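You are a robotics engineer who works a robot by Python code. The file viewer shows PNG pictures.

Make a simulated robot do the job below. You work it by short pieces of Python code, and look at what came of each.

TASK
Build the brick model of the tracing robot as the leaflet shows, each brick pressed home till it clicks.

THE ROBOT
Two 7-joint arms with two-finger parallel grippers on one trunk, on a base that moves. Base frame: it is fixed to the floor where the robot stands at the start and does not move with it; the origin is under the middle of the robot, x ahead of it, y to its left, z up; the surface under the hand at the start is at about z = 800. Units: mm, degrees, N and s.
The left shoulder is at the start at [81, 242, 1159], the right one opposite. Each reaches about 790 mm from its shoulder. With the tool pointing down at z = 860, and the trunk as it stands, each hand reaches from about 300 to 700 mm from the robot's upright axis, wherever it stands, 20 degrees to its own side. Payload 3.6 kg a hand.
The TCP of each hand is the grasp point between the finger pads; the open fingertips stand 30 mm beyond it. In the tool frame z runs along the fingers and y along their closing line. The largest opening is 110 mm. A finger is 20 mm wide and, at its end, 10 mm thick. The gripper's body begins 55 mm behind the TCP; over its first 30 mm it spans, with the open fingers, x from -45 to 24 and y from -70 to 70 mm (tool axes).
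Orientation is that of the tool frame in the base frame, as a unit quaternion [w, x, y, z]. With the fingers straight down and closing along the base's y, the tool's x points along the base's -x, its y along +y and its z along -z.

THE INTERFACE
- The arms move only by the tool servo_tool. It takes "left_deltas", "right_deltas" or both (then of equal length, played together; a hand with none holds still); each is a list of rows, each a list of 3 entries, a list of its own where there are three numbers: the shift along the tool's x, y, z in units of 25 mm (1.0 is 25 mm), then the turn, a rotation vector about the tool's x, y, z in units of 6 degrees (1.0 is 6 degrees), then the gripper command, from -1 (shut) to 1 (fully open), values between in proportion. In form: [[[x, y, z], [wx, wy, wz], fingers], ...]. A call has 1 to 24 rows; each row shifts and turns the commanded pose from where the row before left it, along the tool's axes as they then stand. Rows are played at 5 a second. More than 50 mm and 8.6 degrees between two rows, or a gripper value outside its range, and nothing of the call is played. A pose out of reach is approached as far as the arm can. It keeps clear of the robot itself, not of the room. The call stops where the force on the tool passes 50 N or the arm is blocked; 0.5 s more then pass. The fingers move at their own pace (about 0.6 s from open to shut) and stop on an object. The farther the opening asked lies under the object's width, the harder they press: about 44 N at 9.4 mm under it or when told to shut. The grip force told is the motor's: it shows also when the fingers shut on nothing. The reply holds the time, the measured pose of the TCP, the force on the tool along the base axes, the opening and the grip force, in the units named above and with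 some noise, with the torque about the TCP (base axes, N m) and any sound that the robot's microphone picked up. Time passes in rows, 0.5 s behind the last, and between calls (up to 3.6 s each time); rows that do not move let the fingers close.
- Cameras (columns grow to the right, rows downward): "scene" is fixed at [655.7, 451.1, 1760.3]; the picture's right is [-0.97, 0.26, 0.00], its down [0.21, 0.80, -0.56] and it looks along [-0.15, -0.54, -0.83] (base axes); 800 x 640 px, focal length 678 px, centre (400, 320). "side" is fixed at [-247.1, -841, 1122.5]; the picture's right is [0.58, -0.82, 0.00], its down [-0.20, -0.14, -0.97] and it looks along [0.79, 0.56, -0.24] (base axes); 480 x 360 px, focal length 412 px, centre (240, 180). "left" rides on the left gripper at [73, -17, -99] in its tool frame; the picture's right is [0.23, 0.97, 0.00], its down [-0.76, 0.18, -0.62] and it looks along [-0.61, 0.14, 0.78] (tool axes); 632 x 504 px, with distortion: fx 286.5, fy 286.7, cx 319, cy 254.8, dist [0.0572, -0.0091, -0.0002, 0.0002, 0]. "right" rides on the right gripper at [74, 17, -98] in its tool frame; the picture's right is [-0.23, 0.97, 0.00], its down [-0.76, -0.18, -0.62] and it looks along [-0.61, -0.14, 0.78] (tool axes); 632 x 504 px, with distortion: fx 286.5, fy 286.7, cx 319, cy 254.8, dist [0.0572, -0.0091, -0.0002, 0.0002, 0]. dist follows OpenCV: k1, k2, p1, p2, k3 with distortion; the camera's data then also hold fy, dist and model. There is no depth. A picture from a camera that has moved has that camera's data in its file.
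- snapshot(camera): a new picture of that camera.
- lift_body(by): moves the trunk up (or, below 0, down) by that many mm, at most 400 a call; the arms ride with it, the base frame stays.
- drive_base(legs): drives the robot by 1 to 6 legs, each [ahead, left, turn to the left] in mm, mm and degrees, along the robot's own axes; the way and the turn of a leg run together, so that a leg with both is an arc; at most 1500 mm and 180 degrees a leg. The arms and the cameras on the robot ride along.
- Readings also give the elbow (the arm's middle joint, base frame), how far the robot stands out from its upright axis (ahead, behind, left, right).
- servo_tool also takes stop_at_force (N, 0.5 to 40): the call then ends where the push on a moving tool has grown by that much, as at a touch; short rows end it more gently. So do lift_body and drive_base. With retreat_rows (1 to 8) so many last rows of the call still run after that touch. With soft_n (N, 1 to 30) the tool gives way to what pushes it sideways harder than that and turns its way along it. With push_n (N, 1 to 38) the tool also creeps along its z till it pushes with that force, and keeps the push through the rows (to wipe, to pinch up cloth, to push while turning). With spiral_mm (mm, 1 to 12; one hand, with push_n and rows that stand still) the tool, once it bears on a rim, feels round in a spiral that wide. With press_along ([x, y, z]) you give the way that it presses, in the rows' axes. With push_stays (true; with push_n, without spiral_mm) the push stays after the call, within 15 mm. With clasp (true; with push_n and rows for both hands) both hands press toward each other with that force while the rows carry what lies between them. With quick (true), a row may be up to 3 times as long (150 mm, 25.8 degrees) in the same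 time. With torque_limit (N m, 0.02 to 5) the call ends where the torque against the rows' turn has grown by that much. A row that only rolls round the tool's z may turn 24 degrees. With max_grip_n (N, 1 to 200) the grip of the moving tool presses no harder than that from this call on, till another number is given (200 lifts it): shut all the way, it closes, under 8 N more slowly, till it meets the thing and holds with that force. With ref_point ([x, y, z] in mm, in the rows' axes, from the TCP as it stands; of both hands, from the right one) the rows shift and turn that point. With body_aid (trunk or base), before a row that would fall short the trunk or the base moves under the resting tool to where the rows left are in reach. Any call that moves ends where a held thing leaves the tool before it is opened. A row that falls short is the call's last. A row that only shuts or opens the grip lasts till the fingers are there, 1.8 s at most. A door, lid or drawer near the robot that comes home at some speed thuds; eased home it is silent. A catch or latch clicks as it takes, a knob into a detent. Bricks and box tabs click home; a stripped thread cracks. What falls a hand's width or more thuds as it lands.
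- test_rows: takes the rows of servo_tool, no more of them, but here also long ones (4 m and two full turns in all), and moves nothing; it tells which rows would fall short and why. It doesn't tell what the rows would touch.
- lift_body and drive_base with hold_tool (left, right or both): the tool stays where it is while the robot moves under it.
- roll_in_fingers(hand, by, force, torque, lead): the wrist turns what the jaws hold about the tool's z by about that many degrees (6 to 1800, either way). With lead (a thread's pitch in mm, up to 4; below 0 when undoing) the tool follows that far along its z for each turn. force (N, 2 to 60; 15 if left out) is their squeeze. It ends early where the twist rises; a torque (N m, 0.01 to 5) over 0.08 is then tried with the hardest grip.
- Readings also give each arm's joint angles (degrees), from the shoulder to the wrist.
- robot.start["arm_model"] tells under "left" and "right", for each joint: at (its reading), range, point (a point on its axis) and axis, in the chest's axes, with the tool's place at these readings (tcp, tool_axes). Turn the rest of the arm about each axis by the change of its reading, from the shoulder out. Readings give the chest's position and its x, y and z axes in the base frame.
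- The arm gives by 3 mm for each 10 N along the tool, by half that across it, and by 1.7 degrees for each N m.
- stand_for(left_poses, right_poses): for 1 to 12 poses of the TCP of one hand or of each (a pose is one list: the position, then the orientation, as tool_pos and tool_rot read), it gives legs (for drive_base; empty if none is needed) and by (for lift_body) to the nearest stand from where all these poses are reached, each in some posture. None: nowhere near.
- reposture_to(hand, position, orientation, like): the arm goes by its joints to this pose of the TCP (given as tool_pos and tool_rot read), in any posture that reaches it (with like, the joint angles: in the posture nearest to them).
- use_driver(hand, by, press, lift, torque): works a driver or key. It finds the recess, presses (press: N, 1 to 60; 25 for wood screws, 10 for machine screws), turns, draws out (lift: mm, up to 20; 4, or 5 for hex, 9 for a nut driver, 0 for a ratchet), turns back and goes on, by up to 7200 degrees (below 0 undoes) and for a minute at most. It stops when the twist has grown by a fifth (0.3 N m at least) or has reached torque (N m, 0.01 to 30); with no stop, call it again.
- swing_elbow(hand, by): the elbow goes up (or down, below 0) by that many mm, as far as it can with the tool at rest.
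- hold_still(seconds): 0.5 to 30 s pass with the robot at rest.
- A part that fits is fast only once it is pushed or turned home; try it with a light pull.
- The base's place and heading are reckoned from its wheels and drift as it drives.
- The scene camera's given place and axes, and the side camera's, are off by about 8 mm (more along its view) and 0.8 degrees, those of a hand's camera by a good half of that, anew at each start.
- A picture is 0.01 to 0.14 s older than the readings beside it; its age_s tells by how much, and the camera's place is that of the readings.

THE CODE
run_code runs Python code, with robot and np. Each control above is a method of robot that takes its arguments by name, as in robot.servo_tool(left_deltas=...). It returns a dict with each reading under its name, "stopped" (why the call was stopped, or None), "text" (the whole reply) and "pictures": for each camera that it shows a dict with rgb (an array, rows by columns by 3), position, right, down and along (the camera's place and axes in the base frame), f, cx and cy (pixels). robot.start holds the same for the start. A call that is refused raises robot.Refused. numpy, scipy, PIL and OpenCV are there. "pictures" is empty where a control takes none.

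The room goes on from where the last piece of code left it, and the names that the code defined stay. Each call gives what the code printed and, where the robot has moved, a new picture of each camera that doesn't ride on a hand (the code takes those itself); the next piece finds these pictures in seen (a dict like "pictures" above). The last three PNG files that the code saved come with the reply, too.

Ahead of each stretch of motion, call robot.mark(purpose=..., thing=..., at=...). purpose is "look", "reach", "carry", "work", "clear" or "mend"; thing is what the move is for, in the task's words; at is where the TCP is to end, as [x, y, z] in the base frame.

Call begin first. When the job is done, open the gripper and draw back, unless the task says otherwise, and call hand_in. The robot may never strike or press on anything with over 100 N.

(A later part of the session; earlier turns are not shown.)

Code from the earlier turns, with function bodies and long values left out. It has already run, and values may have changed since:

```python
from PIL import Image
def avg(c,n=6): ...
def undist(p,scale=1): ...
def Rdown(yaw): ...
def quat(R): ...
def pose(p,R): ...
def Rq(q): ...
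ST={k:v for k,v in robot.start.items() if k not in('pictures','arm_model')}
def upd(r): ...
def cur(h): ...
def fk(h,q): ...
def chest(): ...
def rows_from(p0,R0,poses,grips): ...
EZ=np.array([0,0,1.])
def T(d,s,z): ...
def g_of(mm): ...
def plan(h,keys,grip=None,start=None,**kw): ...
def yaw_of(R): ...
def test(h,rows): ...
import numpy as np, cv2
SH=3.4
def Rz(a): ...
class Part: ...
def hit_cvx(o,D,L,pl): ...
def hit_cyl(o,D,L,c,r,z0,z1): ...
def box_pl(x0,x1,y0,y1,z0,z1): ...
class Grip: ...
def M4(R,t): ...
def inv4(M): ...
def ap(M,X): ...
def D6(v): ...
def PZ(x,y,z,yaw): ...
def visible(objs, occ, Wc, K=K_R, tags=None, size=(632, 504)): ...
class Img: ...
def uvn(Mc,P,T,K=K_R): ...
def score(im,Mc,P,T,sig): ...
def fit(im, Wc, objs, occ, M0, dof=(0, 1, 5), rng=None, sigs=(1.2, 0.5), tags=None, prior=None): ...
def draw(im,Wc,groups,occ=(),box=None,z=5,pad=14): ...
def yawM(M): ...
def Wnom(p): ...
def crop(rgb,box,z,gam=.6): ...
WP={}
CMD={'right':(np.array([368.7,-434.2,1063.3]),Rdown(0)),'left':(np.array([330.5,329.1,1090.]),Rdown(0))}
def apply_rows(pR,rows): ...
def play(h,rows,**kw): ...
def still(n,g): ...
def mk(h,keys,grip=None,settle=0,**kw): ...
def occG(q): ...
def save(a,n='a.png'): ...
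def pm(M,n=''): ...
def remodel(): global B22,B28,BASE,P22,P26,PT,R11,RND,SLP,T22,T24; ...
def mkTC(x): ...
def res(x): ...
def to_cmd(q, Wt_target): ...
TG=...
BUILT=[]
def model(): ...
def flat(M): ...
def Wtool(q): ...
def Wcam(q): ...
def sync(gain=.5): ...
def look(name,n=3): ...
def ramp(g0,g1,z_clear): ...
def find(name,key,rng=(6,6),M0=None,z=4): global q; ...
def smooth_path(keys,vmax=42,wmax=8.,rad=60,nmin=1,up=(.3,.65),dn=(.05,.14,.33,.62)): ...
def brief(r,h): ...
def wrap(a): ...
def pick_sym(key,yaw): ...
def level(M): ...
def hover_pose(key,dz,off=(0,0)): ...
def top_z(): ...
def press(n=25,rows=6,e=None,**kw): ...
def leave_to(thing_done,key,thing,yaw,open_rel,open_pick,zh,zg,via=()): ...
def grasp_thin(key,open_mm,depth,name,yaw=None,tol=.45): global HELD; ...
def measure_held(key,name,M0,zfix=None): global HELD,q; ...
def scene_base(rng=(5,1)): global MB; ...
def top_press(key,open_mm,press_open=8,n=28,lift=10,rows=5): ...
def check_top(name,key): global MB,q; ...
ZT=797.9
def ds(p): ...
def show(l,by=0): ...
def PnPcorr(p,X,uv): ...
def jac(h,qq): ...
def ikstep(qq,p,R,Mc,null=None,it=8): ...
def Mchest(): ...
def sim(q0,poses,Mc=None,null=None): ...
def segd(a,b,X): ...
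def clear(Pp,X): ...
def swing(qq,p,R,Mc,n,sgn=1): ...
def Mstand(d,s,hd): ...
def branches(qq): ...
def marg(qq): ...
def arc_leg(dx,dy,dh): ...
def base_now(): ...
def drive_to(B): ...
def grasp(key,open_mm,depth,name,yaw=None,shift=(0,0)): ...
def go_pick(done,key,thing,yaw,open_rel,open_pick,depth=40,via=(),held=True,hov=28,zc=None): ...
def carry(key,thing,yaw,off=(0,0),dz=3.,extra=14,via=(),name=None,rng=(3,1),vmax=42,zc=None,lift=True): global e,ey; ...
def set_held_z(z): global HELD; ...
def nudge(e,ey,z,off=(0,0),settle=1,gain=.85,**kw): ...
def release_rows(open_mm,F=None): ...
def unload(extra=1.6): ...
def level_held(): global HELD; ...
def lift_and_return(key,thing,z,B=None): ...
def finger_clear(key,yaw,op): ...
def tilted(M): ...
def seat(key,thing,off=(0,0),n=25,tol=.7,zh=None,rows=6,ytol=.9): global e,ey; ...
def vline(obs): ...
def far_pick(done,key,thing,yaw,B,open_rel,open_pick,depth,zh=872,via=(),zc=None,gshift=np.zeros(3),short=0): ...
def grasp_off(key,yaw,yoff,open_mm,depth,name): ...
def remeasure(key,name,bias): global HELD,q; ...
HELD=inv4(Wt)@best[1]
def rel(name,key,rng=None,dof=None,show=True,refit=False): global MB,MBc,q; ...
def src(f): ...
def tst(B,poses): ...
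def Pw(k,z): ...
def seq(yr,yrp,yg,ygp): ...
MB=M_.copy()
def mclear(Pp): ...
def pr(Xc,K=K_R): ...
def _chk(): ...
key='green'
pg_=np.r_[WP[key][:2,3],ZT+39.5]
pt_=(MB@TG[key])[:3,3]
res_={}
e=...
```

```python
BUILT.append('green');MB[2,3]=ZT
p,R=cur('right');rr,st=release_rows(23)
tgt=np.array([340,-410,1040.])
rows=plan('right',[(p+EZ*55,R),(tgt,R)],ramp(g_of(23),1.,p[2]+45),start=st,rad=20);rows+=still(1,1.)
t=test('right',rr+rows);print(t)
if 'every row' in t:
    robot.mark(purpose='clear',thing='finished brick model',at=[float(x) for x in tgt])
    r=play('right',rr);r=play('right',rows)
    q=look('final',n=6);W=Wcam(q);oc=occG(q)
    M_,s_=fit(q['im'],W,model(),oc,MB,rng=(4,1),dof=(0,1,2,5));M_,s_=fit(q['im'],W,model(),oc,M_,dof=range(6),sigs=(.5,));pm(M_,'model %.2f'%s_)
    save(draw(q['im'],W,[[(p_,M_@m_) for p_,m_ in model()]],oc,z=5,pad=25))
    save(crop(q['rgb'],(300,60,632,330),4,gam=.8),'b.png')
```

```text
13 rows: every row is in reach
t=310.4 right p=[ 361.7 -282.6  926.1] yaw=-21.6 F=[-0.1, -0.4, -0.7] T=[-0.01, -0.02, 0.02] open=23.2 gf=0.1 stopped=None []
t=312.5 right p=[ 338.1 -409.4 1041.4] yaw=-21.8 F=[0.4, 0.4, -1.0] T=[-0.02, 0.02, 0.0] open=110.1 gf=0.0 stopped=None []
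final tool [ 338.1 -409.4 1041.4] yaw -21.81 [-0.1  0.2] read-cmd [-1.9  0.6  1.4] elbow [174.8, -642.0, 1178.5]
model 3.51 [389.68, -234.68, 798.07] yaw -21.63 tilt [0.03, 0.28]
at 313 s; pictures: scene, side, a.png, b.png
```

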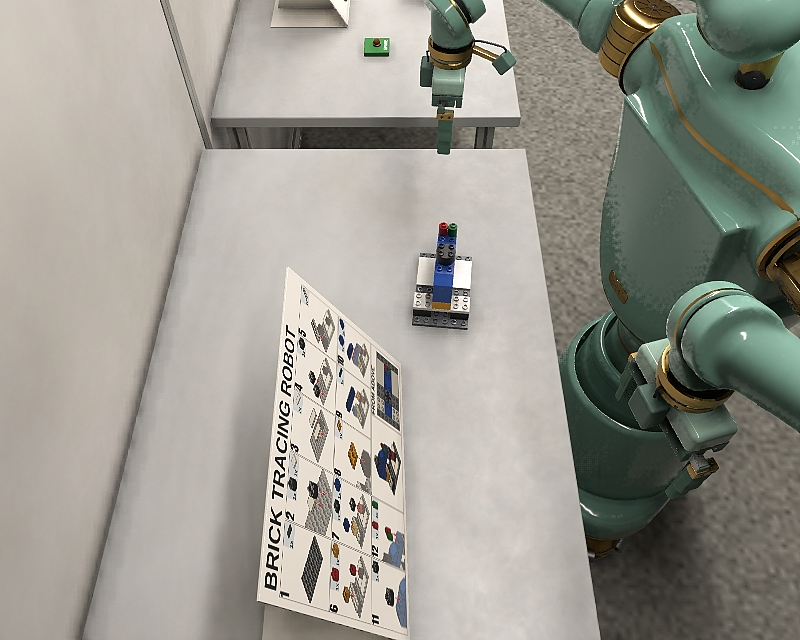

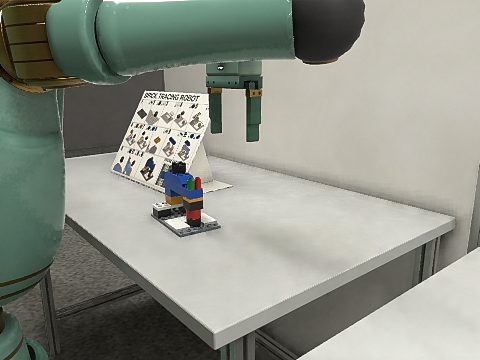

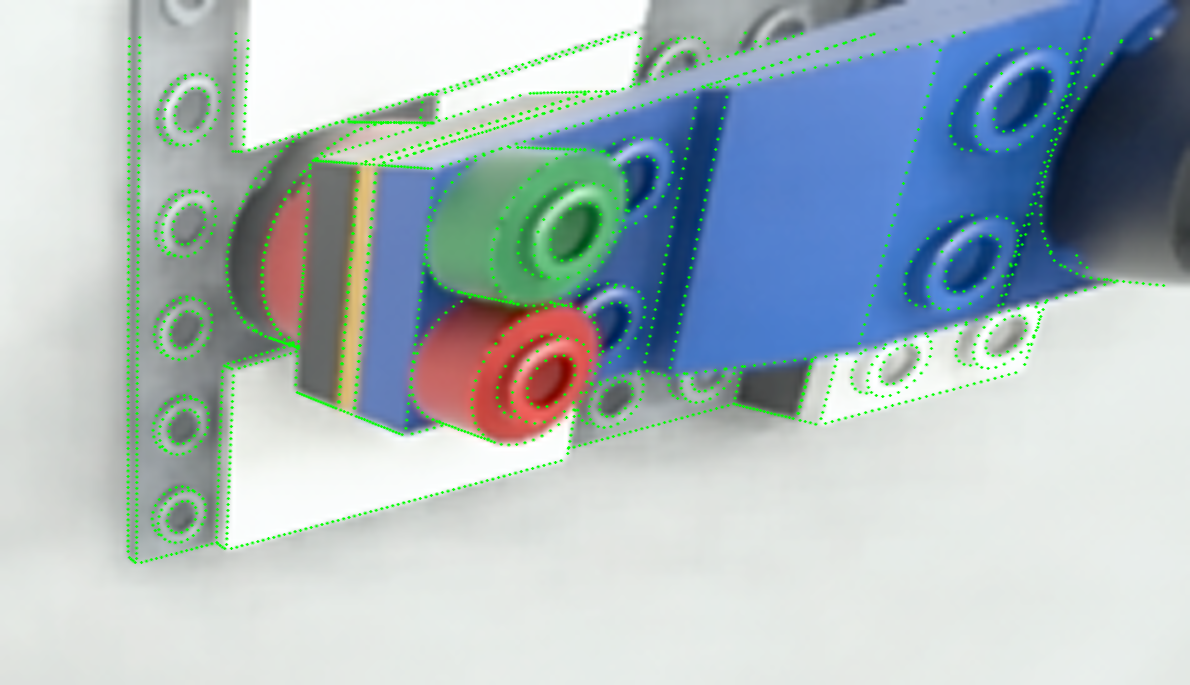

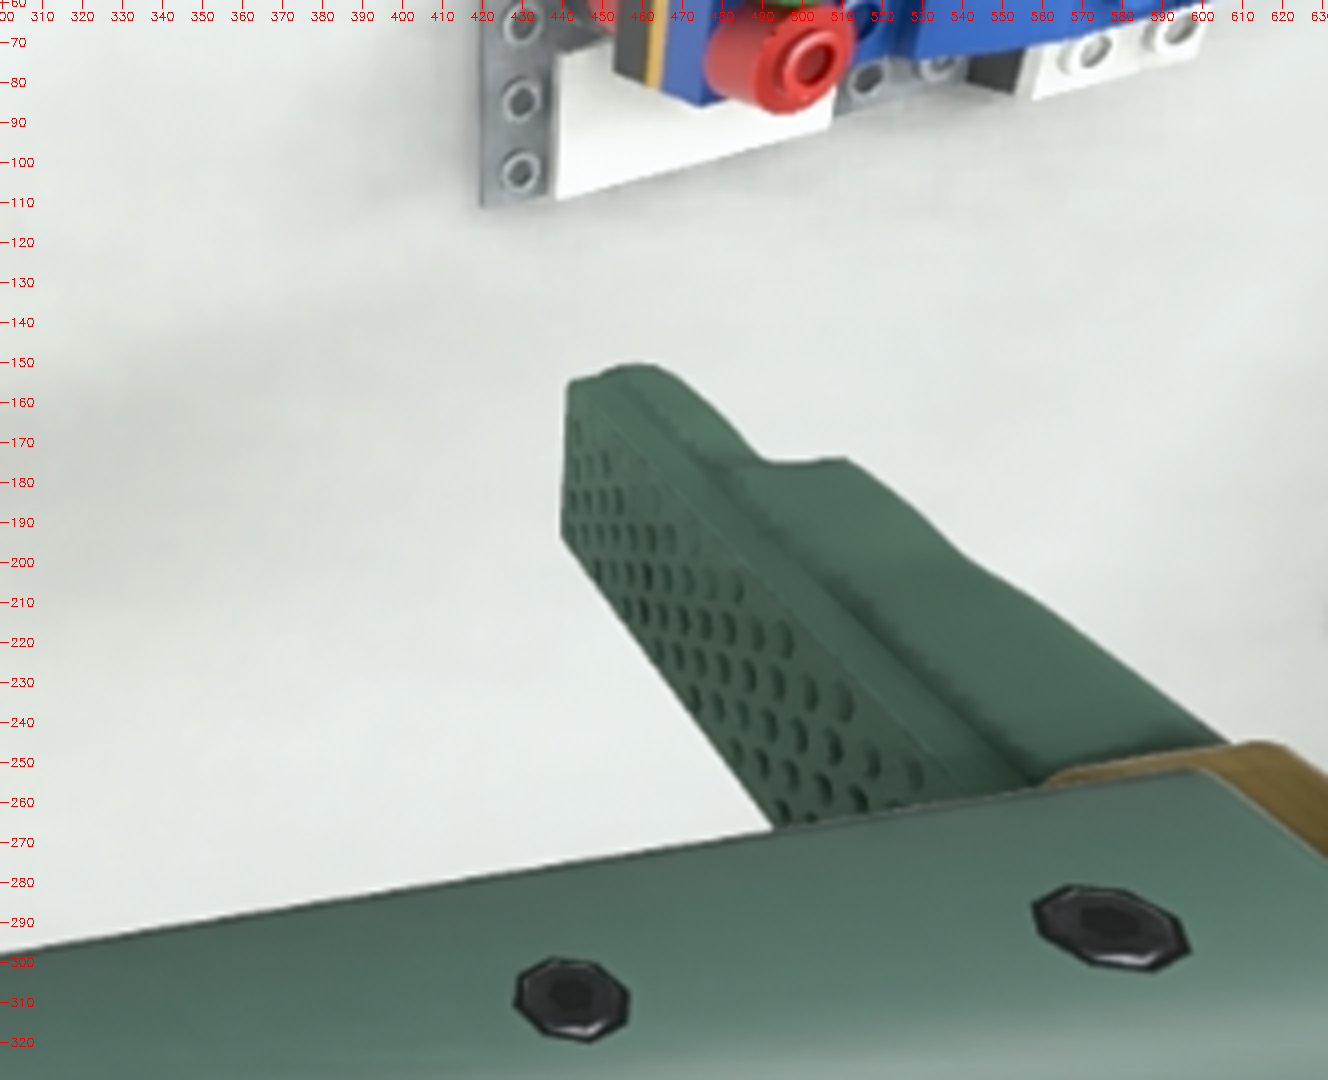

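```python
sc=avg('scene',5)['rgb'];sd=avg('side',5)['rgb'];s0=np.array(Image.open('scene0.png').convert('RGB'))
a_=crop(sc,(385,205,505,345),6,gam=.8);b_=crop(sd,(135,145,240,250),8,gam=.7)
save(np.concatenate([a_,b_],1),'a.png')
save(np.concatenate([s0,np.clip(sc,0,255).astype(np.uint8)],1),'b.png')
print(ST['left_opening'],ST['right_opening'],ST['left_tool_pos'],len(BUILT))
```

```text
110.2 110.1 [304.4, 216.5, 1091.7] 19
at 313 s; pictures: a.png, b.png
```

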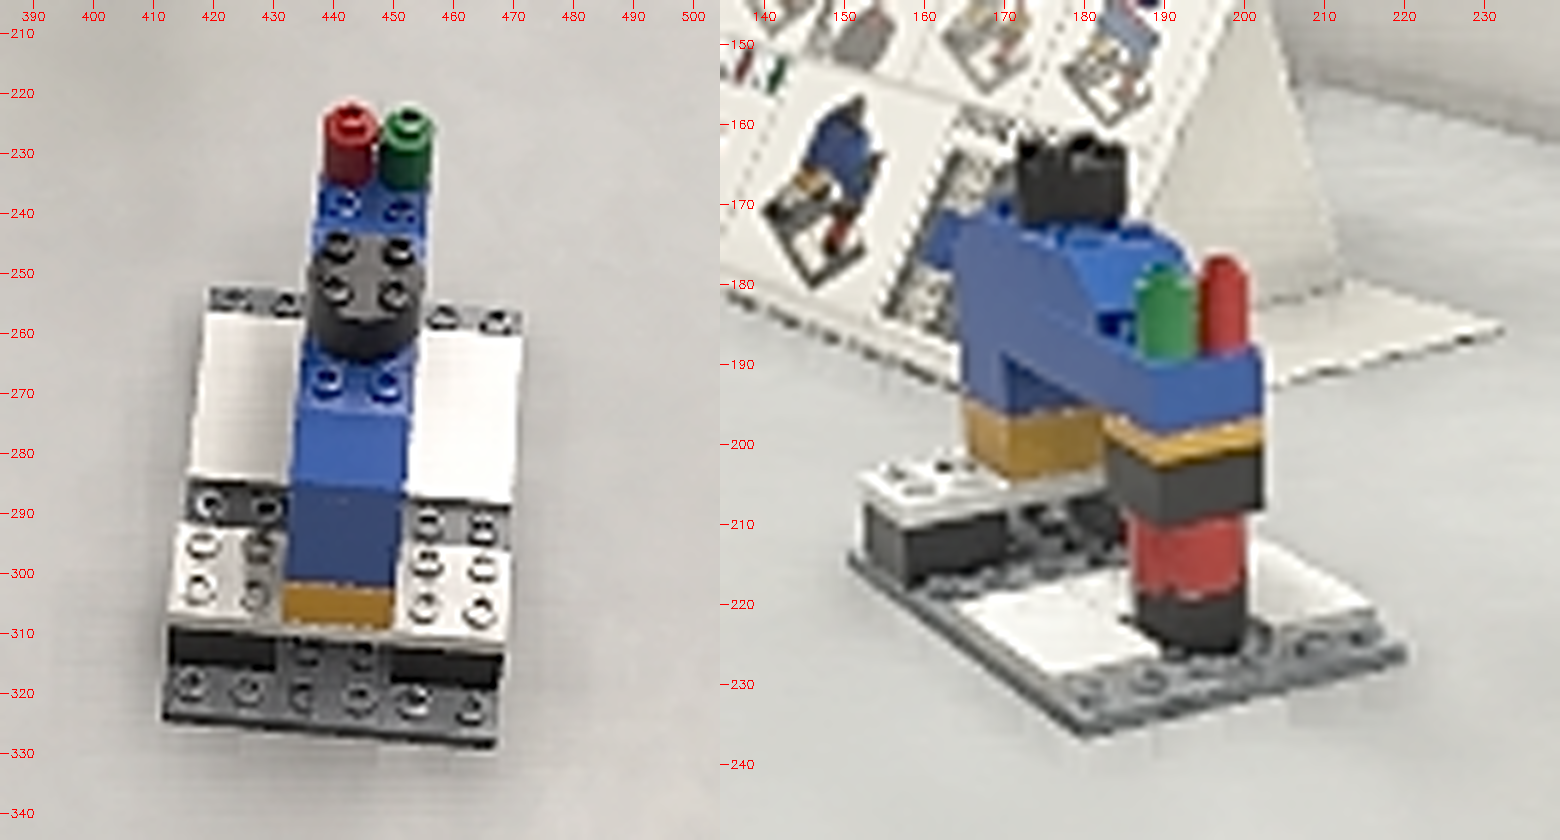

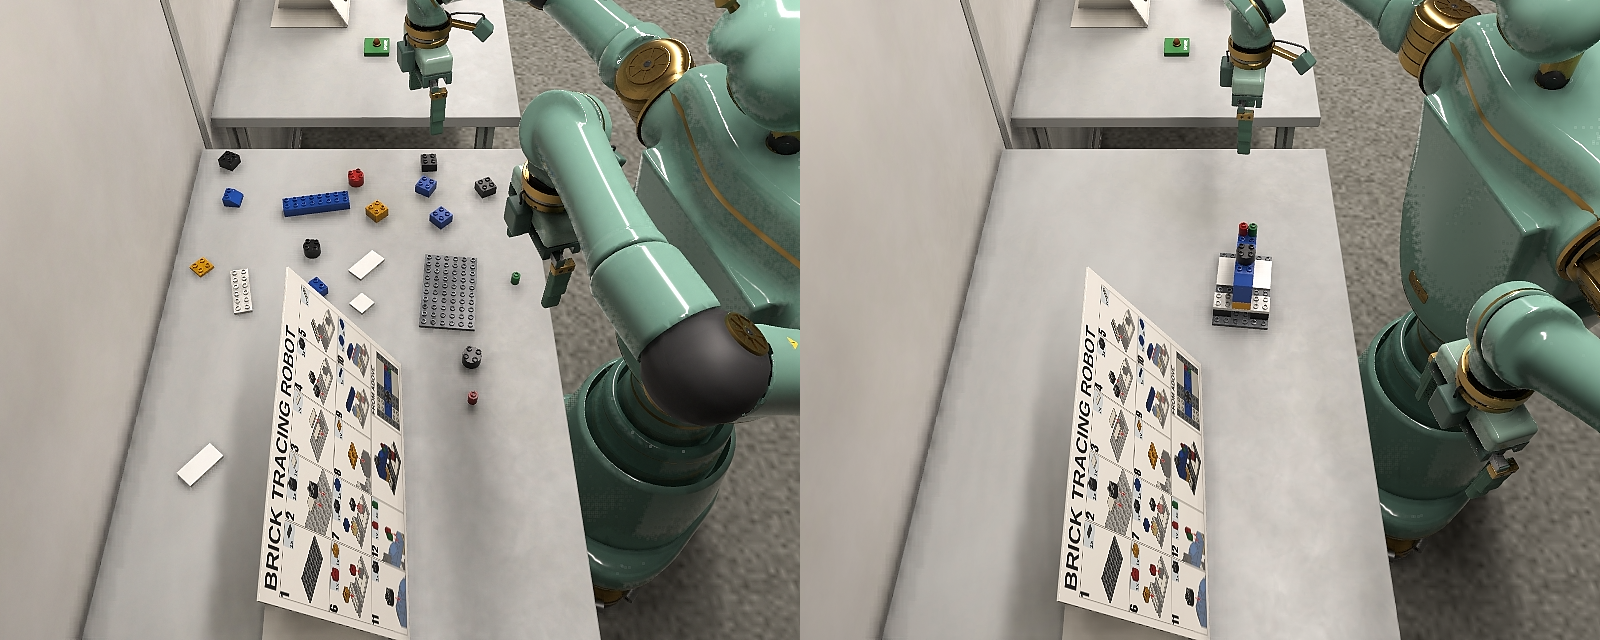

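View /workdir/runs/start0/l3.png

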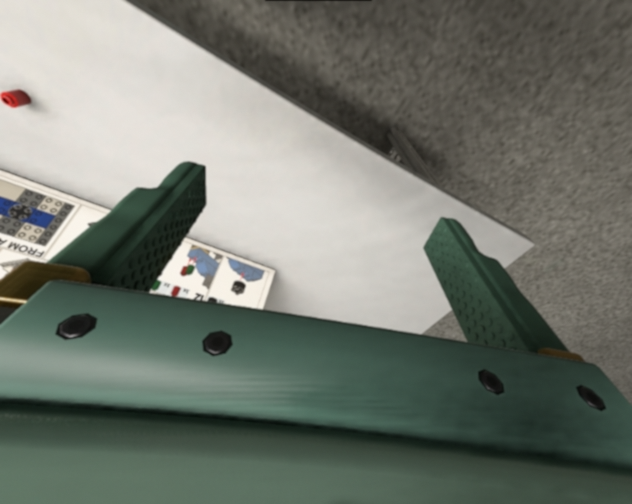

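Request:
hand_in()

```text
Handed in.
```

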